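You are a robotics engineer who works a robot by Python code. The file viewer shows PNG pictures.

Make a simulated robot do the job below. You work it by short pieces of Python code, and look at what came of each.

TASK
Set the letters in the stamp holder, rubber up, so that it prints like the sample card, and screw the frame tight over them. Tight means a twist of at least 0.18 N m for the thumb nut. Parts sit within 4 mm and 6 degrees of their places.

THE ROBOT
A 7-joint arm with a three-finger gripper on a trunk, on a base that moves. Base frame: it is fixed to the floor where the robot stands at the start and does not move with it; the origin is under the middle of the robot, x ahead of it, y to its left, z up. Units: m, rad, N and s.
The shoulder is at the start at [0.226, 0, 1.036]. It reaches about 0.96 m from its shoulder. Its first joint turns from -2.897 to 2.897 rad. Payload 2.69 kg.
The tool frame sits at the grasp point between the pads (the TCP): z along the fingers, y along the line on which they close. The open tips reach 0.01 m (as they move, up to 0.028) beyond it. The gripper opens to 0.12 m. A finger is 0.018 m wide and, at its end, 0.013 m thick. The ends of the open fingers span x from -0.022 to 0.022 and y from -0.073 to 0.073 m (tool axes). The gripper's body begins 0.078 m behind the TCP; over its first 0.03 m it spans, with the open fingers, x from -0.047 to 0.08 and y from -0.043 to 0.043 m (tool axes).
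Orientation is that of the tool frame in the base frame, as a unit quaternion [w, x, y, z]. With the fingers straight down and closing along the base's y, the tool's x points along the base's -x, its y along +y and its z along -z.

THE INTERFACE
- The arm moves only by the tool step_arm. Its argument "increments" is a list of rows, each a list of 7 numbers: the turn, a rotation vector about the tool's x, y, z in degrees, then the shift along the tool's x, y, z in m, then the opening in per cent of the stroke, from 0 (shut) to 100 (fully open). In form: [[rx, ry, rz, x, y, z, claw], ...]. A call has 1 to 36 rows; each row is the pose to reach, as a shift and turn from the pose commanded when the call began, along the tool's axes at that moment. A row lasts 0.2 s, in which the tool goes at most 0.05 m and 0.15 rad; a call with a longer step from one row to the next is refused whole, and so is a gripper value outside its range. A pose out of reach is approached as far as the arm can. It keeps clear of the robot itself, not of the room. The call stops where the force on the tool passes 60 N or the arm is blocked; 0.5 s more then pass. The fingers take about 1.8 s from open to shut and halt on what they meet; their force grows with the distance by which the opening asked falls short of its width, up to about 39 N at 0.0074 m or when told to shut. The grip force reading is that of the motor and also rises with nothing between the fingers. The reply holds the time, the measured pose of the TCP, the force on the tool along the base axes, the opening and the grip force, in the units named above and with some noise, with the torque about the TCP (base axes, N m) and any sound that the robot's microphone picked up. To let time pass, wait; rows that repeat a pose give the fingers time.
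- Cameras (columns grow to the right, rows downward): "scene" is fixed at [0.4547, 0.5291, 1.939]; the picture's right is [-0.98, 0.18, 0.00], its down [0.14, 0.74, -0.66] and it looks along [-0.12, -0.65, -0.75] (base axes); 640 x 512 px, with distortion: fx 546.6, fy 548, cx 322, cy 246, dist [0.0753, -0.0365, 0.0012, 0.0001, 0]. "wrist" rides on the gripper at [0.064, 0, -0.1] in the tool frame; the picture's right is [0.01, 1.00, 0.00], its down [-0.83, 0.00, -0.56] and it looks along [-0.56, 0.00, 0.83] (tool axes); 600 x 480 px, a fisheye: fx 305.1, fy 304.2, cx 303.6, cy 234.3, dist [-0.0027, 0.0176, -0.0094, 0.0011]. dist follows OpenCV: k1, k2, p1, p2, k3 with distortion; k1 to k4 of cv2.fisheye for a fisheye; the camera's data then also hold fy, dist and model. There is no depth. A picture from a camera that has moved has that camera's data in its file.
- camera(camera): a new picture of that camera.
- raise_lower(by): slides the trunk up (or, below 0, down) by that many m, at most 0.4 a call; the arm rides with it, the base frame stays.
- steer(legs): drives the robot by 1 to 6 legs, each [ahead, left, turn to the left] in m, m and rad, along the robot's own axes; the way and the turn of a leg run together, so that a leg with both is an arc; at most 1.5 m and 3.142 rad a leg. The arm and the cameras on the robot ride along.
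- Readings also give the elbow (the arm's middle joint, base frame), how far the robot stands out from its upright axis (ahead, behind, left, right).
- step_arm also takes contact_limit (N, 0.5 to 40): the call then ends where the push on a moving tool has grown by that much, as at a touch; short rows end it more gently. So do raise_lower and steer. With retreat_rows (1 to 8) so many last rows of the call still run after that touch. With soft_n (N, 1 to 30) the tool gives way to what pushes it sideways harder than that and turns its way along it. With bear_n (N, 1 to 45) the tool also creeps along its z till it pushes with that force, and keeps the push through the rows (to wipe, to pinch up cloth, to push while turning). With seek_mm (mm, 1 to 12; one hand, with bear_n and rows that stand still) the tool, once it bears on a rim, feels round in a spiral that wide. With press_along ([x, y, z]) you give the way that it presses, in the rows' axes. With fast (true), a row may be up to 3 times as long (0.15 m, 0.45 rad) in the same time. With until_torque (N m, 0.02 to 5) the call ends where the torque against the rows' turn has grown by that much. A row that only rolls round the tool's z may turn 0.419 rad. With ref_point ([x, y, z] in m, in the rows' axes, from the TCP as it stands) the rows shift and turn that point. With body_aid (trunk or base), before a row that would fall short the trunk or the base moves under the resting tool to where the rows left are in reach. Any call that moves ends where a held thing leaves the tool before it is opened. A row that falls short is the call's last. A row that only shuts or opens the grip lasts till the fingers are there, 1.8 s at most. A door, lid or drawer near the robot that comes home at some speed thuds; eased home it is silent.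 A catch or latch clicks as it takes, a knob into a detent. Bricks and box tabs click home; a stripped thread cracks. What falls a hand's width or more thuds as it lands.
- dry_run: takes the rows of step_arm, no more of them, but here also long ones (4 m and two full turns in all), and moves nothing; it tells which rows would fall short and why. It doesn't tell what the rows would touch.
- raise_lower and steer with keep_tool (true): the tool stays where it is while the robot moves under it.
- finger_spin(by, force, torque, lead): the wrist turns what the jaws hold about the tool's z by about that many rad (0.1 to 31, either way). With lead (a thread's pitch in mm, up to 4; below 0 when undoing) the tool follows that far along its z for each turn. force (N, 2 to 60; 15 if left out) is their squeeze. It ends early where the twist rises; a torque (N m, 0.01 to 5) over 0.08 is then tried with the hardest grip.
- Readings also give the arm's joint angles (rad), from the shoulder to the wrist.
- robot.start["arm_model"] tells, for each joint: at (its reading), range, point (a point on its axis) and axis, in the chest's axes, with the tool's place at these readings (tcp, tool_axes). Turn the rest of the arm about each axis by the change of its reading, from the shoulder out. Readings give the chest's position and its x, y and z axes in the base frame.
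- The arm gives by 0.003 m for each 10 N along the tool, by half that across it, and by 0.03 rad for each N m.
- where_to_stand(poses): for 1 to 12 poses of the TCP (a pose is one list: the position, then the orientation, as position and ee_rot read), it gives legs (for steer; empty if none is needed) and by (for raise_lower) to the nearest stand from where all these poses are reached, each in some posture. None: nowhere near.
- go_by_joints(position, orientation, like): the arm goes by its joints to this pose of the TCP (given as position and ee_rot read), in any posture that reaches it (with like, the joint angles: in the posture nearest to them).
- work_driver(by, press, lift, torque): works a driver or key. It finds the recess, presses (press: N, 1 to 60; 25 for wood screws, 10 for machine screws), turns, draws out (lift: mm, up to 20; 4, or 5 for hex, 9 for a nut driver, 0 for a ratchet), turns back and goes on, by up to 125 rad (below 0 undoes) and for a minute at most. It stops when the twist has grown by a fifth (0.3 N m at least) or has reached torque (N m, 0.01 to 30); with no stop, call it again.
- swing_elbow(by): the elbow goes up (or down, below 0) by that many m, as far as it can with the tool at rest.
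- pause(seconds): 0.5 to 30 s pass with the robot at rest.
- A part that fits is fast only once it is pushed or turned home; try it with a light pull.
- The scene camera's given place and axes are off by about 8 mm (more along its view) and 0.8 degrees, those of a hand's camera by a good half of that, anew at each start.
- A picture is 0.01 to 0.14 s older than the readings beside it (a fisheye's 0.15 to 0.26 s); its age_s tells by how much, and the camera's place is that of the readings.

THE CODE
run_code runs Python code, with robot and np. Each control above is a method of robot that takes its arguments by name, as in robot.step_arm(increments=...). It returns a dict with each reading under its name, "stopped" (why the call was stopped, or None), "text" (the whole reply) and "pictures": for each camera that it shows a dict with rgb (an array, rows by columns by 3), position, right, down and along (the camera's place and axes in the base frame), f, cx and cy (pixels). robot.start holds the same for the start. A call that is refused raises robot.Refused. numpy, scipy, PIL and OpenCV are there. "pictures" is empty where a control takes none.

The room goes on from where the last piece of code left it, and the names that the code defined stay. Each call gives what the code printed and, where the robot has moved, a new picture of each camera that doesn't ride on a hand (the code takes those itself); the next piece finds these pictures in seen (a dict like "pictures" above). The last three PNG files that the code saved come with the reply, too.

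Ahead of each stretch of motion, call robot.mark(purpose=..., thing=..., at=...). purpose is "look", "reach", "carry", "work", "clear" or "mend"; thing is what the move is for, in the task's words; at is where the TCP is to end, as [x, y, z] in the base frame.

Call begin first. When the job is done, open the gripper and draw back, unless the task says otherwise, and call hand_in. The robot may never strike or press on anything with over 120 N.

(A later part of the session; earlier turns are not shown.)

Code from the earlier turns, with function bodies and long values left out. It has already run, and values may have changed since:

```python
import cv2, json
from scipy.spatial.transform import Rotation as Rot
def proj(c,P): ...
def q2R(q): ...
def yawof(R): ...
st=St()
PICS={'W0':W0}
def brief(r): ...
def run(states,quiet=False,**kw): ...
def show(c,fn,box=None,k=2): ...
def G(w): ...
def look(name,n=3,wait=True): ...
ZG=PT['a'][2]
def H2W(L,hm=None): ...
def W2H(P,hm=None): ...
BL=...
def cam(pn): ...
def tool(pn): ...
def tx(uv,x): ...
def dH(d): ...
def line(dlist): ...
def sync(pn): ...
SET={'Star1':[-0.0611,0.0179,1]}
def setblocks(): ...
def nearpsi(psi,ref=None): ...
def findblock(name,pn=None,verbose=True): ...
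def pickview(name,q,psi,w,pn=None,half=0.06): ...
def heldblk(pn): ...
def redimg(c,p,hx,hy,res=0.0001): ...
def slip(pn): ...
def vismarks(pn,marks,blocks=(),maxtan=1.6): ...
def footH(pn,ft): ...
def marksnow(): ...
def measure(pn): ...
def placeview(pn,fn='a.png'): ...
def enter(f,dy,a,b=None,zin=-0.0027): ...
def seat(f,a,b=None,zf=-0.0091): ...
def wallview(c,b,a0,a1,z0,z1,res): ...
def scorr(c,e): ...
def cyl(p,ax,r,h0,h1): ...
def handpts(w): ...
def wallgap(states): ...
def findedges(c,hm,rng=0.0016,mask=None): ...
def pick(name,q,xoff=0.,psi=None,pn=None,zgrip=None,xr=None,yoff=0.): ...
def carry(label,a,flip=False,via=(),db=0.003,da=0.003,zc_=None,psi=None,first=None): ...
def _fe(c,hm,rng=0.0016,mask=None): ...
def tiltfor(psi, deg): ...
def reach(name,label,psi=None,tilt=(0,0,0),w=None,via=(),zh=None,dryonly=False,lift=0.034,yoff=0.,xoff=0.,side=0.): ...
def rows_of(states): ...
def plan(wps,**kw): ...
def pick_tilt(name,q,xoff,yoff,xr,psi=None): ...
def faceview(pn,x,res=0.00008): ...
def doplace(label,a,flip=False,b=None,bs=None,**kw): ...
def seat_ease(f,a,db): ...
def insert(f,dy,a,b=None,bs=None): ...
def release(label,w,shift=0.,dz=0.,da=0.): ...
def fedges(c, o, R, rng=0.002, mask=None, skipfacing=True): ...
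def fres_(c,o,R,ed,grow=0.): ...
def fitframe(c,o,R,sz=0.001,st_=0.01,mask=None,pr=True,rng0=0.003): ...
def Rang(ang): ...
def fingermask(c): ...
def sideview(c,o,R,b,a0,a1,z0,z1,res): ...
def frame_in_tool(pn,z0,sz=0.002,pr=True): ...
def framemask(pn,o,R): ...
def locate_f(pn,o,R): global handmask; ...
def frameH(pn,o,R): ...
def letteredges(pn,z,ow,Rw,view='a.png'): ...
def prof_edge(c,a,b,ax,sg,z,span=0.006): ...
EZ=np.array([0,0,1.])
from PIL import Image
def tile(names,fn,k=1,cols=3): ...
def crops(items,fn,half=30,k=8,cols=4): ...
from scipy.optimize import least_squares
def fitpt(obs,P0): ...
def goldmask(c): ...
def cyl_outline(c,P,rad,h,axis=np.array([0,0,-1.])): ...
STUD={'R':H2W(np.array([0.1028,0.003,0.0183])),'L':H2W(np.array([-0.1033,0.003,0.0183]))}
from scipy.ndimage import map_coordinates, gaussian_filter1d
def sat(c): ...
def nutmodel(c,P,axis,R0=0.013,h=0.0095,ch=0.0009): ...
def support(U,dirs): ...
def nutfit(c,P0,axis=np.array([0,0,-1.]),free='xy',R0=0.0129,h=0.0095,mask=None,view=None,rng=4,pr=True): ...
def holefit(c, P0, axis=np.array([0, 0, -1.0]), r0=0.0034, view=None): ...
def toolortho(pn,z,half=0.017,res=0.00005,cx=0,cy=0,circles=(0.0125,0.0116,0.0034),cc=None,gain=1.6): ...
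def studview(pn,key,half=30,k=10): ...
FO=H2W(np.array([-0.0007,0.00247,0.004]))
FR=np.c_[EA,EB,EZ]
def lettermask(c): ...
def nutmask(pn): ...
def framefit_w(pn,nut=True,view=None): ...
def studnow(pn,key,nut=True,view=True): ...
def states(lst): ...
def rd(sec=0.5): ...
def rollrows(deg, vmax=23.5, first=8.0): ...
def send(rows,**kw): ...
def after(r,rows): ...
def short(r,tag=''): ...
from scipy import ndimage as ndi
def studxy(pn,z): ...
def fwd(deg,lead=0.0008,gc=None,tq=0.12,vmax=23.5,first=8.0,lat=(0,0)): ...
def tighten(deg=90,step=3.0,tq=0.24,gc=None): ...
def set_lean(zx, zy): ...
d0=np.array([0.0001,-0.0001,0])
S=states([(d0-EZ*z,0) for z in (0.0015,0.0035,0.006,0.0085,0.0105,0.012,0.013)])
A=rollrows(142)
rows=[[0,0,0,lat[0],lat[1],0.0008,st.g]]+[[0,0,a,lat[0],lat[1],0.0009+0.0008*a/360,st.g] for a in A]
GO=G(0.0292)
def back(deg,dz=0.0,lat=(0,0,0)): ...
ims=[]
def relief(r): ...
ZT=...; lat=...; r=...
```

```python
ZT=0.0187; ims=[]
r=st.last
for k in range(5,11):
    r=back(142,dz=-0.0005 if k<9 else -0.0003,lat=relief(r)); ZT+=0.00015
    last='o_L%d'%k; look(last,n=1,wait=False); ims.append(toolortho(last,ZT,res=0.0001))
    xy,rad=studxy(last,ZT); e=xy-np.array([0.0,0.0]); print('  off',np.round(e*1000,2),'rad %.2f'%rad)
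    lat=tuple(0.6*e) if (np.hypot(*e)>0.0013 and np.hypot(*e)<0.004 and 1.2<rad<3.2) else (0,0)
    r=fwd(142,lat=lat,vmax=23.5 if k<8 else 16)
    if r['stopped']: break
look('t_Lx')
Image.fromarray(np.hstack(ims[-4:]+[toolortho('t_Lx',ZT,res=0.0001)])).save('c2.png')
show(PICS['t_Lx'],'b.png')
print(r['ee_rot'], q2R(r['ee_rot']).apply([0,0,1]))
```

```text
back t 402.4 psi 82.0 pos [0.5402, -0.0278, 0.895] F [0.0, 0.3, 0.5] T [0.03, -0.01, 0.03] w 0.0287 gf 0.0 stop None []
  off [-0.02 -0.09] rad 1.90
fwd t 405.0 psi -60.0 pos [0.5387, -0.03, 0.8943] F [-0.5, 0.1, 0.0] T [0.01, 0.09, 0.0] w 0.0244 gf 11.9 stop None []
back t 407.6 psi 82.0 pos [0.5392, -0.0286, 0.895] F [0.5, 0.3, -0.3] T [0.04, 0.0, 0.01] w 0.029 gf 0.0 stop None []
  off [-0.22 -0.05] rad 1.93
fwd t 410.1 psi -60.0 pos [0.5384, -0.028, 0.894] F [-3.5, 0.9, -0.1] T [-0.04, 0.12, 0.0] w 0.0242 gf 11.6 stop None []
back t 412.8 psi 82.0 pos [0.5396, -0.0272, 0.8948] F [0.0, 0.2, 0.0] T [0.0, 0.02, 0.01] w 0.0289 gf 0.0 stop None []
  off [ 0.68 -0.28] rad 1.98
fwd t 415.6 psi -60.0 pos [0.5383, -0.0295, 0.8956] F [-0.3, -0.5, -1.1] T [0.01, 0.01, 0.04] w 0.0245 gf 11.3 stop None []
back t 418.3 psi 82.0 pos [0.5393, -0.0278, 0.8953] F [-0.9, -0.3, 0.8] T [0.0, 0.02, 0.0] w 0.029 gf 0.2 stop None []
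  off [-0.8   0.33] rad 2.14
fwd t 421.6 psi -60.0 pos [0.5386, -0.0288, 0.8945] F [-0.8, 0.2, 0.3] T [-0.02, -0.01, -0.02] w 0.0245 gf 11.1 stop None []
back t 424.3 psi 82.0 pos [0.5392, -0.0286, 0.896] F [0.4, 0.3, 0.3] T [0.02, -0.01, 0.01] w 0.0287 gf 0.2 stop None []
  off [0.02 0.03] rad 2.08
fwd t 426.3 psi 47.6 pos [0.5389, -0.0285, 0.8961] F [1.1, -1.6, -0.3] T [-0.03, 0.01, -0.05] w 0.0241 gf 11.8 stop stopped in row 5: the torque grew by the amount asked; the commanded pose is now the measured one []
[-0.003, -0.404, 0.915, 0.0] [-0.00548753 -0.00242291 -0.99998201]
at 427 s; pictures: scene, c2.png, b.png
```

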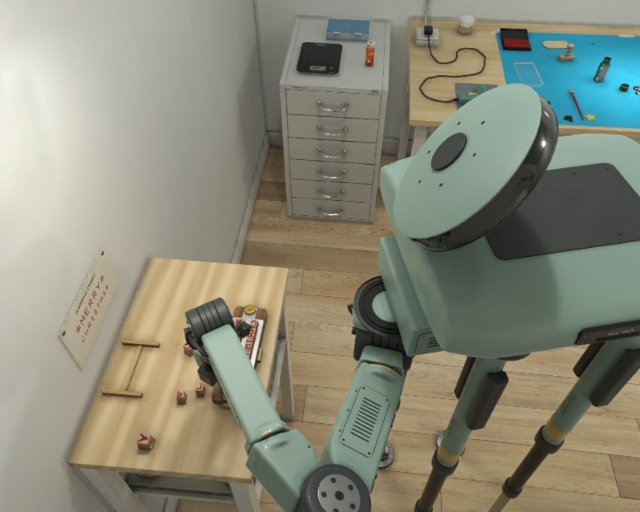

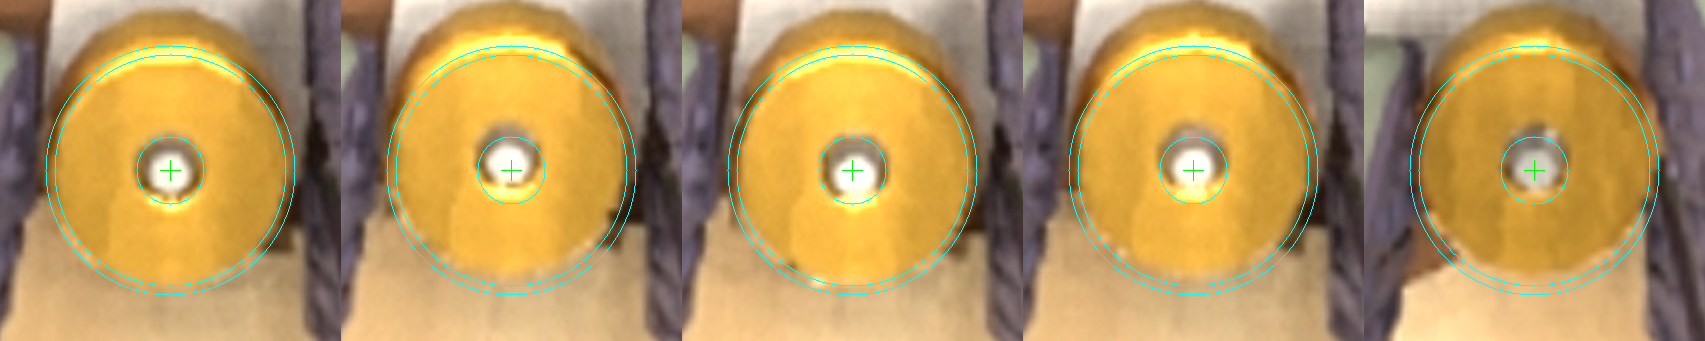

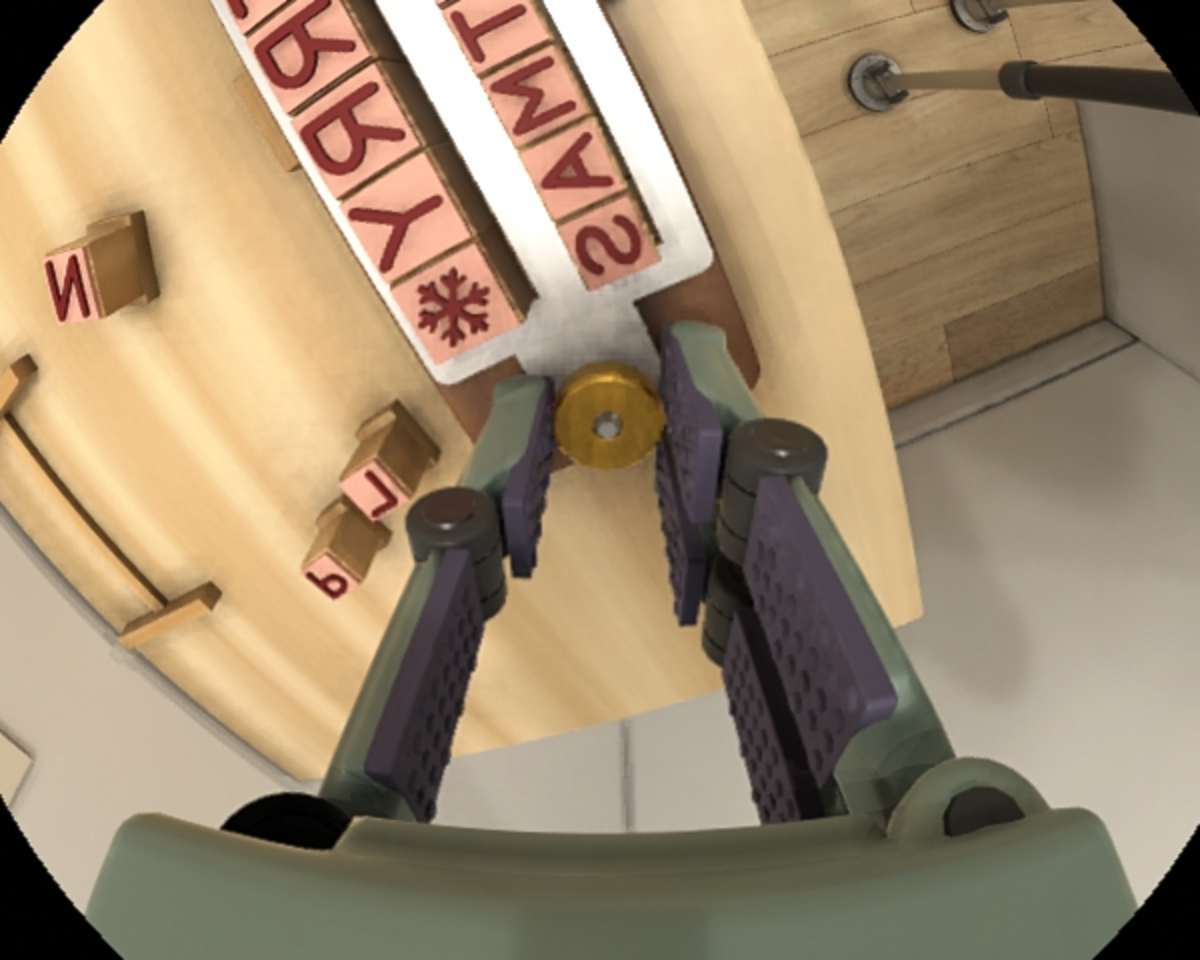

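```python
st.p=np.array(st.last['position'])
r=tighten(deg=33,step=3.0,tq=0.36)
for k in range(4):
    if r['stopped'] or r['wrist_torque'][2]>=0.28: break
    r=tighten(deg=9,step=2.25,tq=0.40)
print(r['text'][-200:])
look('t_Lf',wait=False)
show(PICS['t_Lf'],'b.png')
```

```text
tight t 430.3 psi 32.3 pos [0.5387, -0.0291, 0.8956] F [0.1, 0.4, -0.7] T [0.01, 0.01, -0.1] w 0.0241 gf 36.6 stop stopped in row 7: the torque grew by the amount asked; the commanded pose is now the measured one []
est position: [0.1259, -0.0012, 1.034]
chest axes: [[1.0, 0.0, 0.0], [0.0, 1.0, 0.0], [0.0, 0.0, 1.0]]
stopped in row 7: the torque grew by the amount asked; the commanded pose is now the measured one
at 430 s; pictures: scene, b.png
```

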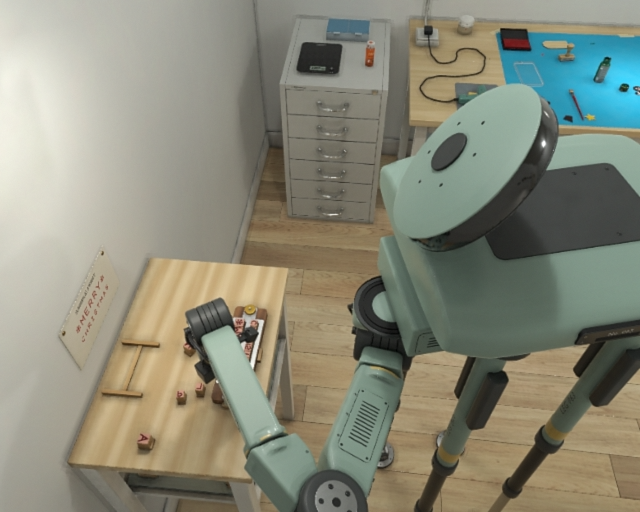

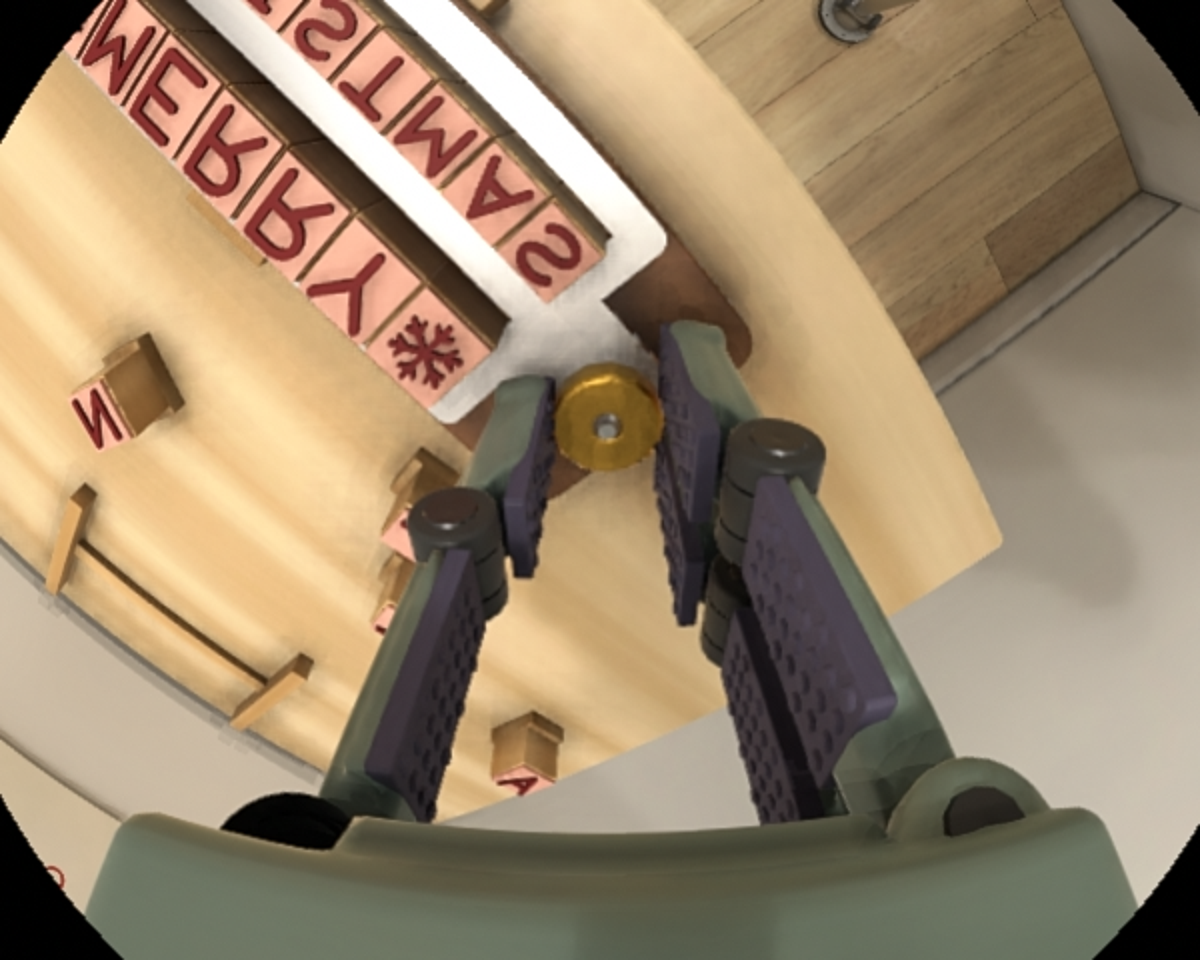

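```python
st.p=np.array(st.last['position'])
rows=[[0,0,a,0,0,0,st.g] for a in (1.25,2.5,3.75,5)]
r=send(rows); after(r,rows); short(r)
print('yaw',yawof(q2R(r['ee_rot'])), q2R(r['ee_rot']).apply([0,0,1]))
print(r['text'])
```

```text
t 431.4 psi 27.3 pos [0.5391, -0.0294, 0.8956] F [-0.2, -0.1, 0.6] T [-0.02, 0.0, 0.39] w 0.0241 gf 37.0 stop None []
yaw 28.2396458867926 [-0.00871995 -0.00631706 -0.99994203]
t: 431.4
position: [0.5391, -0.0294, 0.8956]
ee_rot: [-0.005, -0.244, 0.97, -0.002]
force: [-0.2, -0.1, 0.6]
wrist_torque: [-0.02, 0.0, 0.39]
gripper_width: 0.0241
gripper_force: 37.0
joint angles: [-1.143, 1.763, 1.323, 2.388, 1.25, 1.593, 1.374]
elbow: [0.4067, 0.3063, 1.1082]
joints allow a turn about the tool's z of: [1.571, -2.094]
trunk travel left (down, up): [-0.611, 0.002]
robot x, y, heading: [0.0064, 0.0007, -0.004]
stands out: [0.589, 0.306, 0.37, 0.306]
chest position: [0.1259, -0.0012, 1.034]
chest axes: [[1.0, 0.0, 0.0], [0.0, 1.0, 0.0], [0.0, 0.0, 1.0]]
at 431 s; pictures: scene
```

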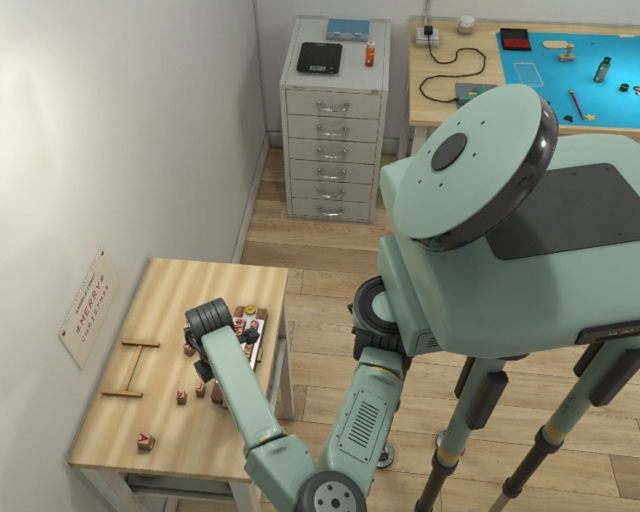

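```python
look('t_Lg',n=2,wait=False)
for k in range(4): r=rd(0.5); print(r['t'], yawof(q2R(r['ee_rot'])))
look('t_Lh',n=2,wait=False)
Image.fromarray(np.vstack([np.hstack([toolortho(p,0.021,circles=(),res=0.00007,gain=1.8) for p in ('t_Lx','t_Lf','t_Lh')]),np.hstack([toolortho(p,0.020,circles=(),res=0.00007,gain=1.8) for p in ('o_Rx','o_Rf','t_Rf')])])).save('c3.png')
```

```text
pause pos [0.5391, -0.0294, 0.8956] meanF [0.16, -0.68, -0.28] T [0.16, -0.01, 0.26] w 0.0241 gf 37.4 
431.9 28.017373548163945
pause pos [0.5391, -0.0294, 0.8956] meanF [0.53, -0.1, 0.0] T [-0.19, -0.04, 0.29] w 0.0241 gf 37.0 
432.4 27.87803202199987
pause pos [0.5391, -0.0294, 0.8956] meanF [0.28, -0.65, 0.5] T [-0.12, 0.0, 0.18] w 0.0241 gf 37.5 
432.9 27.87851710946687
pause pos [0.5391, -0.0294, 0.8956] meanF [0.7, -0.28, 0.31] T [0.17, -0.01, 0.1] w 0.0241 gf 36.9 
433.4 27.767289278859636
at 433 s; pictures: scene, c3.png
```

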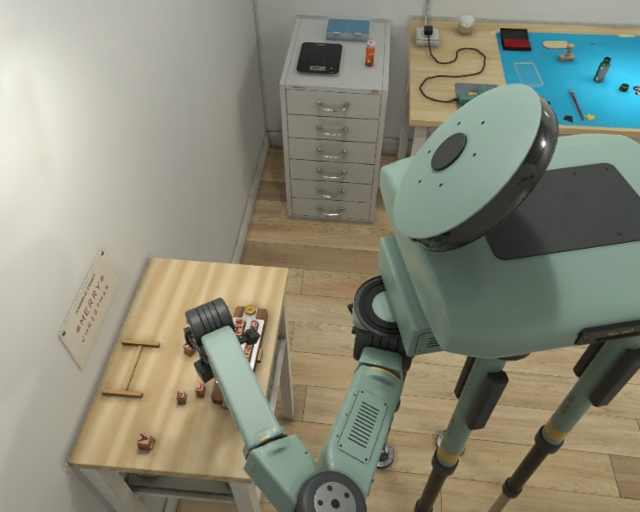

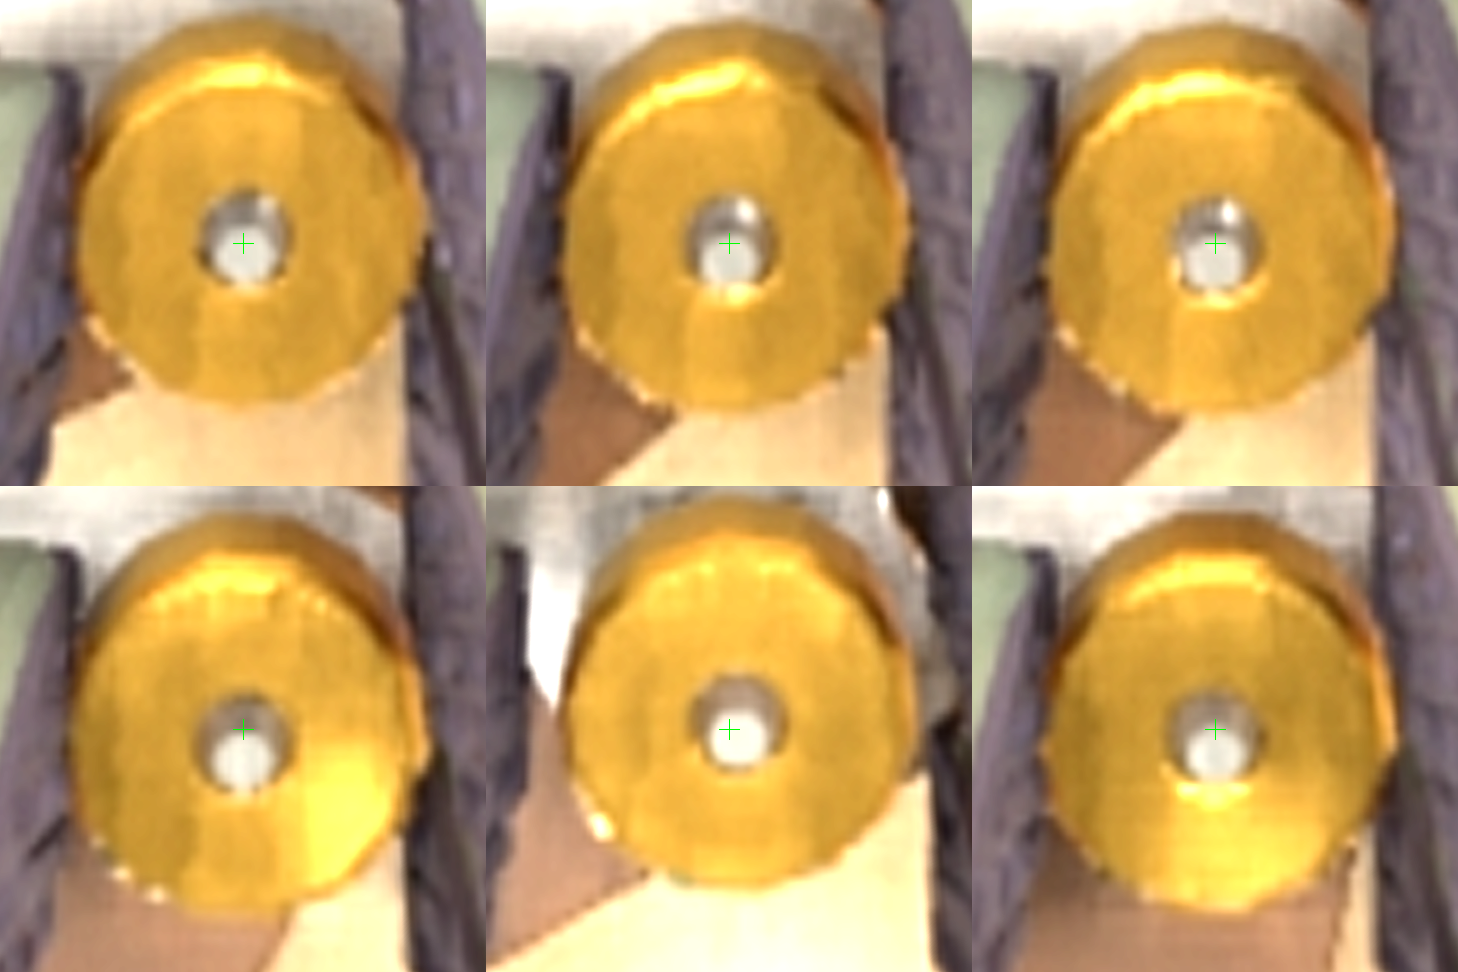

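```python
FO0,FR0=FO.copy(),FR.copy()
def glyphpts(pn,o_,R_):
    pass
# letter-top landmarks: glyph centres measured in a clear earlier picture, in frame coordinates
c=cam('r_frame'); LM={}
for k,v in SET.items():
    P=H2W(np.array([v[0],v[1],0.0222]))
    LM[k]=np.array([v[0],v[1],0.0222])
print({k:np.round(v*1000,1) for k,v in LM.items()})
def redmap(c):
    im=np.asarray(c['rgb']).astype(float); return im[...,1]/(im[...,0]+5)
# direct image alignment of the letter-top plane against the reference picture
ref=cam('r_frame')
A_,B_=np.meshgrid(np.arange(-0.070,0.0701,0.0004),np.r_[np.arange(0.009,0.0271,0.0004),np.arange(-0.021,-0.0085,0.0004)])
Lh=np.c_[A_.ravel(),B_.ravel(),np.full(A_.size,0.0222)]
def samp(M,U): return map_coordinates(M,[U[:,1],U[:,0]],order=1,mode='nearest')
Vref=samp(ndi.gaussian_filter(redmap(ref),0.8),proj(ref,H2W(Lh)))
def align(pn,key,yaw0=-0.02,amin=-0.03,amax=0.07):
    c=cam(pn); m=ndi.binary_dilation(fingermask(PICS[pn]),iterations=3); S0=STUD[key]
    Wp=H2W(Lh); sel=(Lh[:,0]>amin)&(Lh[:,0]<amax)
    def T(x,P): return Rot.from_rotvec(x[3:]).apply(P-S0)+S0+x[:3]
    x=np.array([0,0,0,0,0,yaw0]); x[:3]=-(Rot.from_rotvec(x[3:]).apply(H2W(np.zeros(3))-S0)+S0-H2W(np.zeros(3)))
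    for sg in (3,1.5,0.8):
        M=ndi.gaussian_filter(redmap(c),sg); Vr=samp(ndi.gaussian_filter(redmap(ref),sg),proj(ref,Wp))
        U=proj(c,T(x,Wp)); ok=sel&(U[:,0]>5)&(U[:,0]<594)&(U[:,1]>5)&(U[:,1]<474)
        ok[ok]=~m[U[ok,1].astype(int),U[ok,0].astype(int)]
        def f(x):
            v=samp(M,proj(c,T(x,Wp[ok]))); a=(v-v.mean())/v.std(); b=(Vr[ok]-Vr[ok].mean())/Vr[ok].std()
            return np.r_[a-b,x[3:5]*20]
        s=least_squares(f,x,x_scale=[.001]*3+[.01]*3,diff_step=None,jac='3-point'); x=s.x
    tp,tR=tool(pn)
    print(pn,'stud top in tool',np.round(tR.inv().apply(S0+x[:3]-tp)*1000,2),'holder shift',np.round(x[:3]*1000,2),'rot mrad',np.round(x[3:]*1000,1),'rms %.2f'%np.sqrt(np.mean(s.fun**2)))
    return x
for p,y in [('o_R2',-0.005),('o_R5',-0.008),('o_Rx',-0.015),('o_Rf',-0.018),('t_Rf',-0.024)]: align(p,'R',y)
for p in ('t_Lx','t_Lf','t_Lh'): align(p,'L',-0.026,-0.07,0.02)
```

```text
{'Star1': array([-61.7,  18.4,  22.2]), 'Y': array([-41.2,  18. ,  22.2]), 'R1': array([-21.6,  17.7,  22.2]), 'R2': array([-0.9, 18.2, 22.2]), 'E': array([20.5, 18.1, 22.2]), 'M': array([40.7, 18.4, 22.2]), 'Star2': array([60.4, 17.7, 22.2]), 's1': array([-63.5, -14.5,  22.2]), 'a': array([-48.4, -14.6,  22.2]), 'm': array([-32.6, -15.8,  22.2]), 't': array([-16.5, -14.7,  22.2]), 's2': array([ -0.3, -15.3,  22.2]), 'i': array([ 15.2, -14.9,  22.2]), 'r': array([ 31.3, -14.8,  22.2]), 'h': array([ 46.4, -14.9,  22.2]), 'c': array([ 63.6, -14.9,  22.2])}
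o_R2 stud top in tool [-0.79 -0.17 19.75] holder shift [-0.46  1.02 -0.43] rot mrad [-1.9 -1.5 -3.4] rms 0.29
o_R5 stud top in tool [-0.12  0.47 18.1 ] holder shift [ 0.03  1.13 -0.92] rot mrad [-2.1 -0.7 31.6] rms 0.29
o_Rx stud top in tool [-0.91 -0.1  17.47] holder shift [-3.12  1.72 -1.27] rot mrad [ -1.7  -1.8 -29. ] rms 0.31
o_Rf stud top in tool [-0.46  0.58 19.44] holder shift [-2.66  0.87 -0.15] rot mrad [ -6.7  -5.7 -29.6] rms 0.32
t_Rf stud top in tool [-2.01 -0.2  20.19] holder shift [-3.1   1.78 -0.47] rot mrad [  3.   -1.9 -40.8] rms 0.36
t_Lx stud top in tool [-0.99  0.21 20.99] holder shift [ 2.15 -0.37  0.65] rot mrad [  9.5  -8.8 -16.6] rms 0.39
t_Lf stud top in tool [-1.35  0.06 20.87] holder shift [ 2.18 -0.84  0.23] rot mrad [ 10.4  -3.8 -19.6] rms 0.39
t_Lh stud top in tool [-1.53  0.03 20.88] holder shift [ 2.86 -1.16 -0.1 ] rot mrad [  9.4  -0.6 -30.5] rms 0.39
at 433 s; pictures: none, as the robot has not moved
```

```python
st.p=np.array(st.last['position']); set_lean(-0.006,-0.005)
end=np.array([0.505,-0.045,1.005])
robot.mark(purpose='clear',thing='left thumb nut',at=list(end))
g0=st.g
r=send([[0,0,0,0,0,0,GO]]); st.g=GO; short(r,'open')
wps=[dict(p=st.p+EZ*0.025,g=GO),dict(p=st.p+EZ*0.06,g=G(0.04)),dict(p=end,g=100.0)]
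S=[np.array(s) for s in plan(wps)]
for s in S:
    if s[2]<st.p[2]+0.03: s[:2]=st.p[:2]; s[-1]=GO
    print(np.round(W2H(s[:3])*1000,1),np.round(s[3:],1))
S.append(S[-1].copy())
r=run(S)
look('final')
show(PICS['final'],'b.png')
```

```text
open t 433.9 psi 27.3 pos [0.539, -0.0293, 0.8955] F [0.13, -0.06, -0.13] T [0.02, -0.01, -0.04] w 0.0293 gf 0.1 stop None []
[-102.2    5.3   45.5] [27.3  0.   0.   0.  24.3]
[-102.2    5.3   61.9] [27.3  0.   0.   0.  24.3]
[-100.8    3.8   81.7] [27.3  0.   0.   0.  33.2]
[-98.5   1.  101.8] [27.3  0.   0.   0.  42.2]
[-95.   -3.  113.8] [27.3  0.   0.   0.  53. ]
[-91.   -7.7 121.9] [27.3  0.   0.   0.  63.9]
[-87.  -12.3 130. ] [27.3  0.   0.   0.  74.8]
[-83.  -16.8 137.8] [27.3  0.   0.   0.  85.4]
[-80.1 -20.3 143.8] [27.3  0.   0.   0.  93.4]
[-78.3 -22.3 147.4] [27.3  0.   0.   0.  98.3]
[-77.7 -23.1 148.7] [ 27.3   0.    0.    0.  100. ]
t 436.4 pos [0.5058, -0.0455, 1.0059] err mm [ 0.8 -0.5  0.9] yaw 27.7 z [-0.003  0.005] F [-0.6, -0.2, 1.1] T [0.0, -0.02, -0.01] w 0.1201 gf 0.0 stop None
   q [-1.131, 1.895, 1.009, 2.325, 0.946, 1.724, 1.321] elbow [0.3934, 0.2913, 1.1689] trunk [-0.611, 0.002]
   extra {"joints allow a turn about the tool's z of": [1.745, -0.698]}
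at 437 s; pictures: scene, b.png
```

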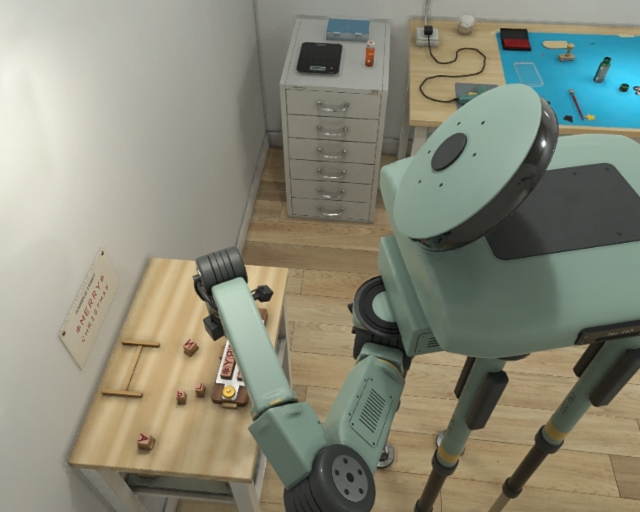

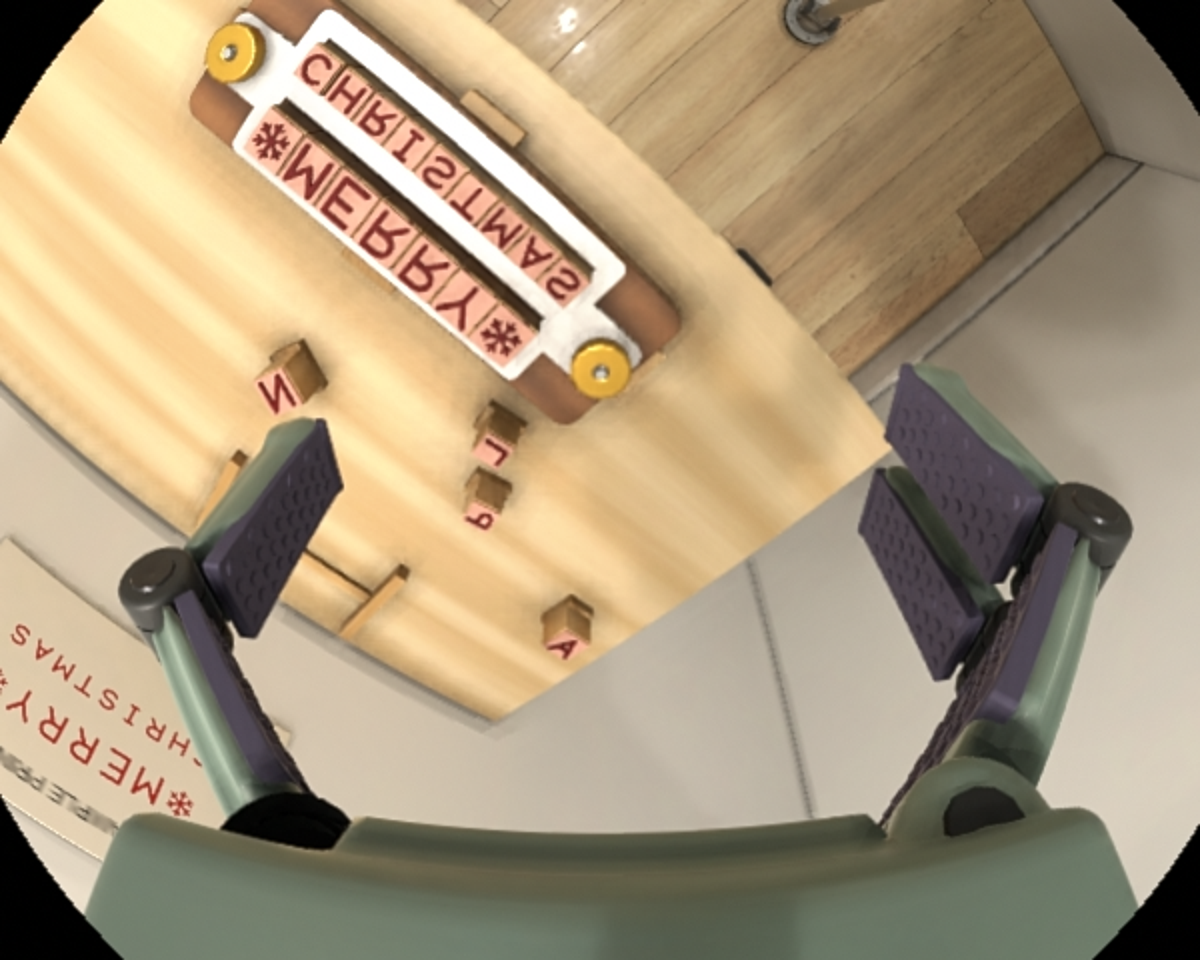

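```python
c=cam('final')
res=0.0002; A2,B2=np.meshgrid(np.arange(-0.125,0.125,res),np.arange(0.05,-0.045,-res))
U=proj(c,H2W(np.c_[A2.ravel(),B2.ravel(),np.full(A2.size,0.0222)])).reshape(A2.shape+(2,)).astype(np.float32)
a=cv2.remap(np.asarray(c['rgb']).astype(np.uint8),U[...,0],U[...,1],cv2.INTER_CUBIC)
Image.fromarray(np.vstack([a,a[:,::-1]])).save('f.png')
STUD['C']=H2W(np.array([0,0.003,0.0222]))
x=align('final','C',-0.025,-0.07,0.07)
print(BL)
crops([('final',np.r_[np.array(BL[k]).ravel()[:2],ZG]) for k in BL],'g.png',half=24,k=6)
```

```text
final stud top in tool [ 35.05 -74.69 127.93] holder shift [ 0.37 -0.76 -1.17] rot mrad [ -0.1  -6.2 -31.5] rms 0.43
{'A': (0.709, 0.035, 162, 1), 'N': (0.618, -0.161, 35, 1), 'p': (0.639, -0.044, 83, 0), 'l': (0.599, -0.052, 90, 0)}
at 437 s; pictures: f.png, g.png
```

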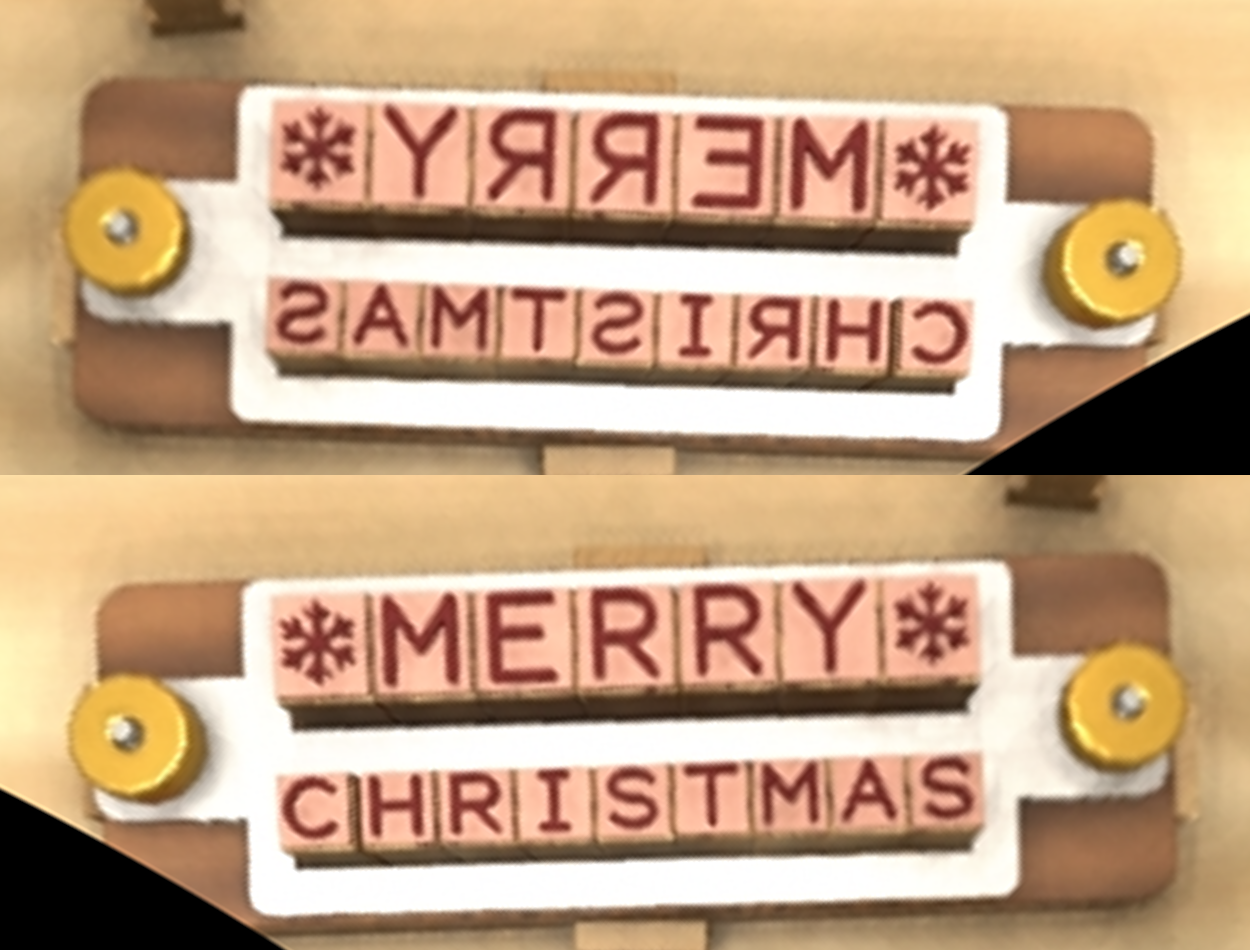

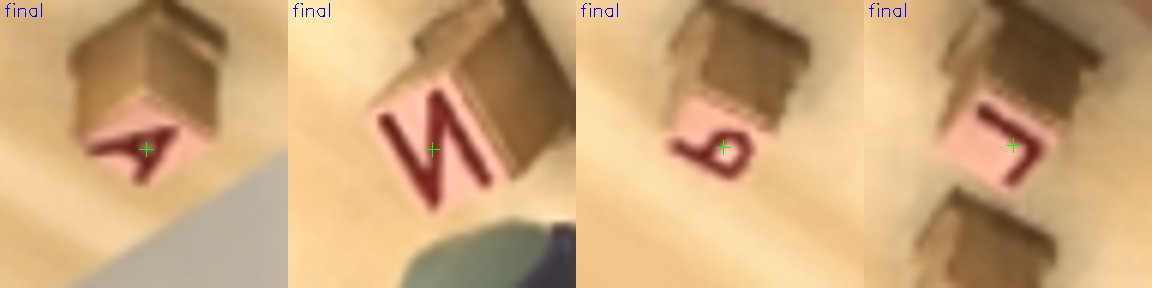

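Request:
hand_in()

```text
Handed in.
```

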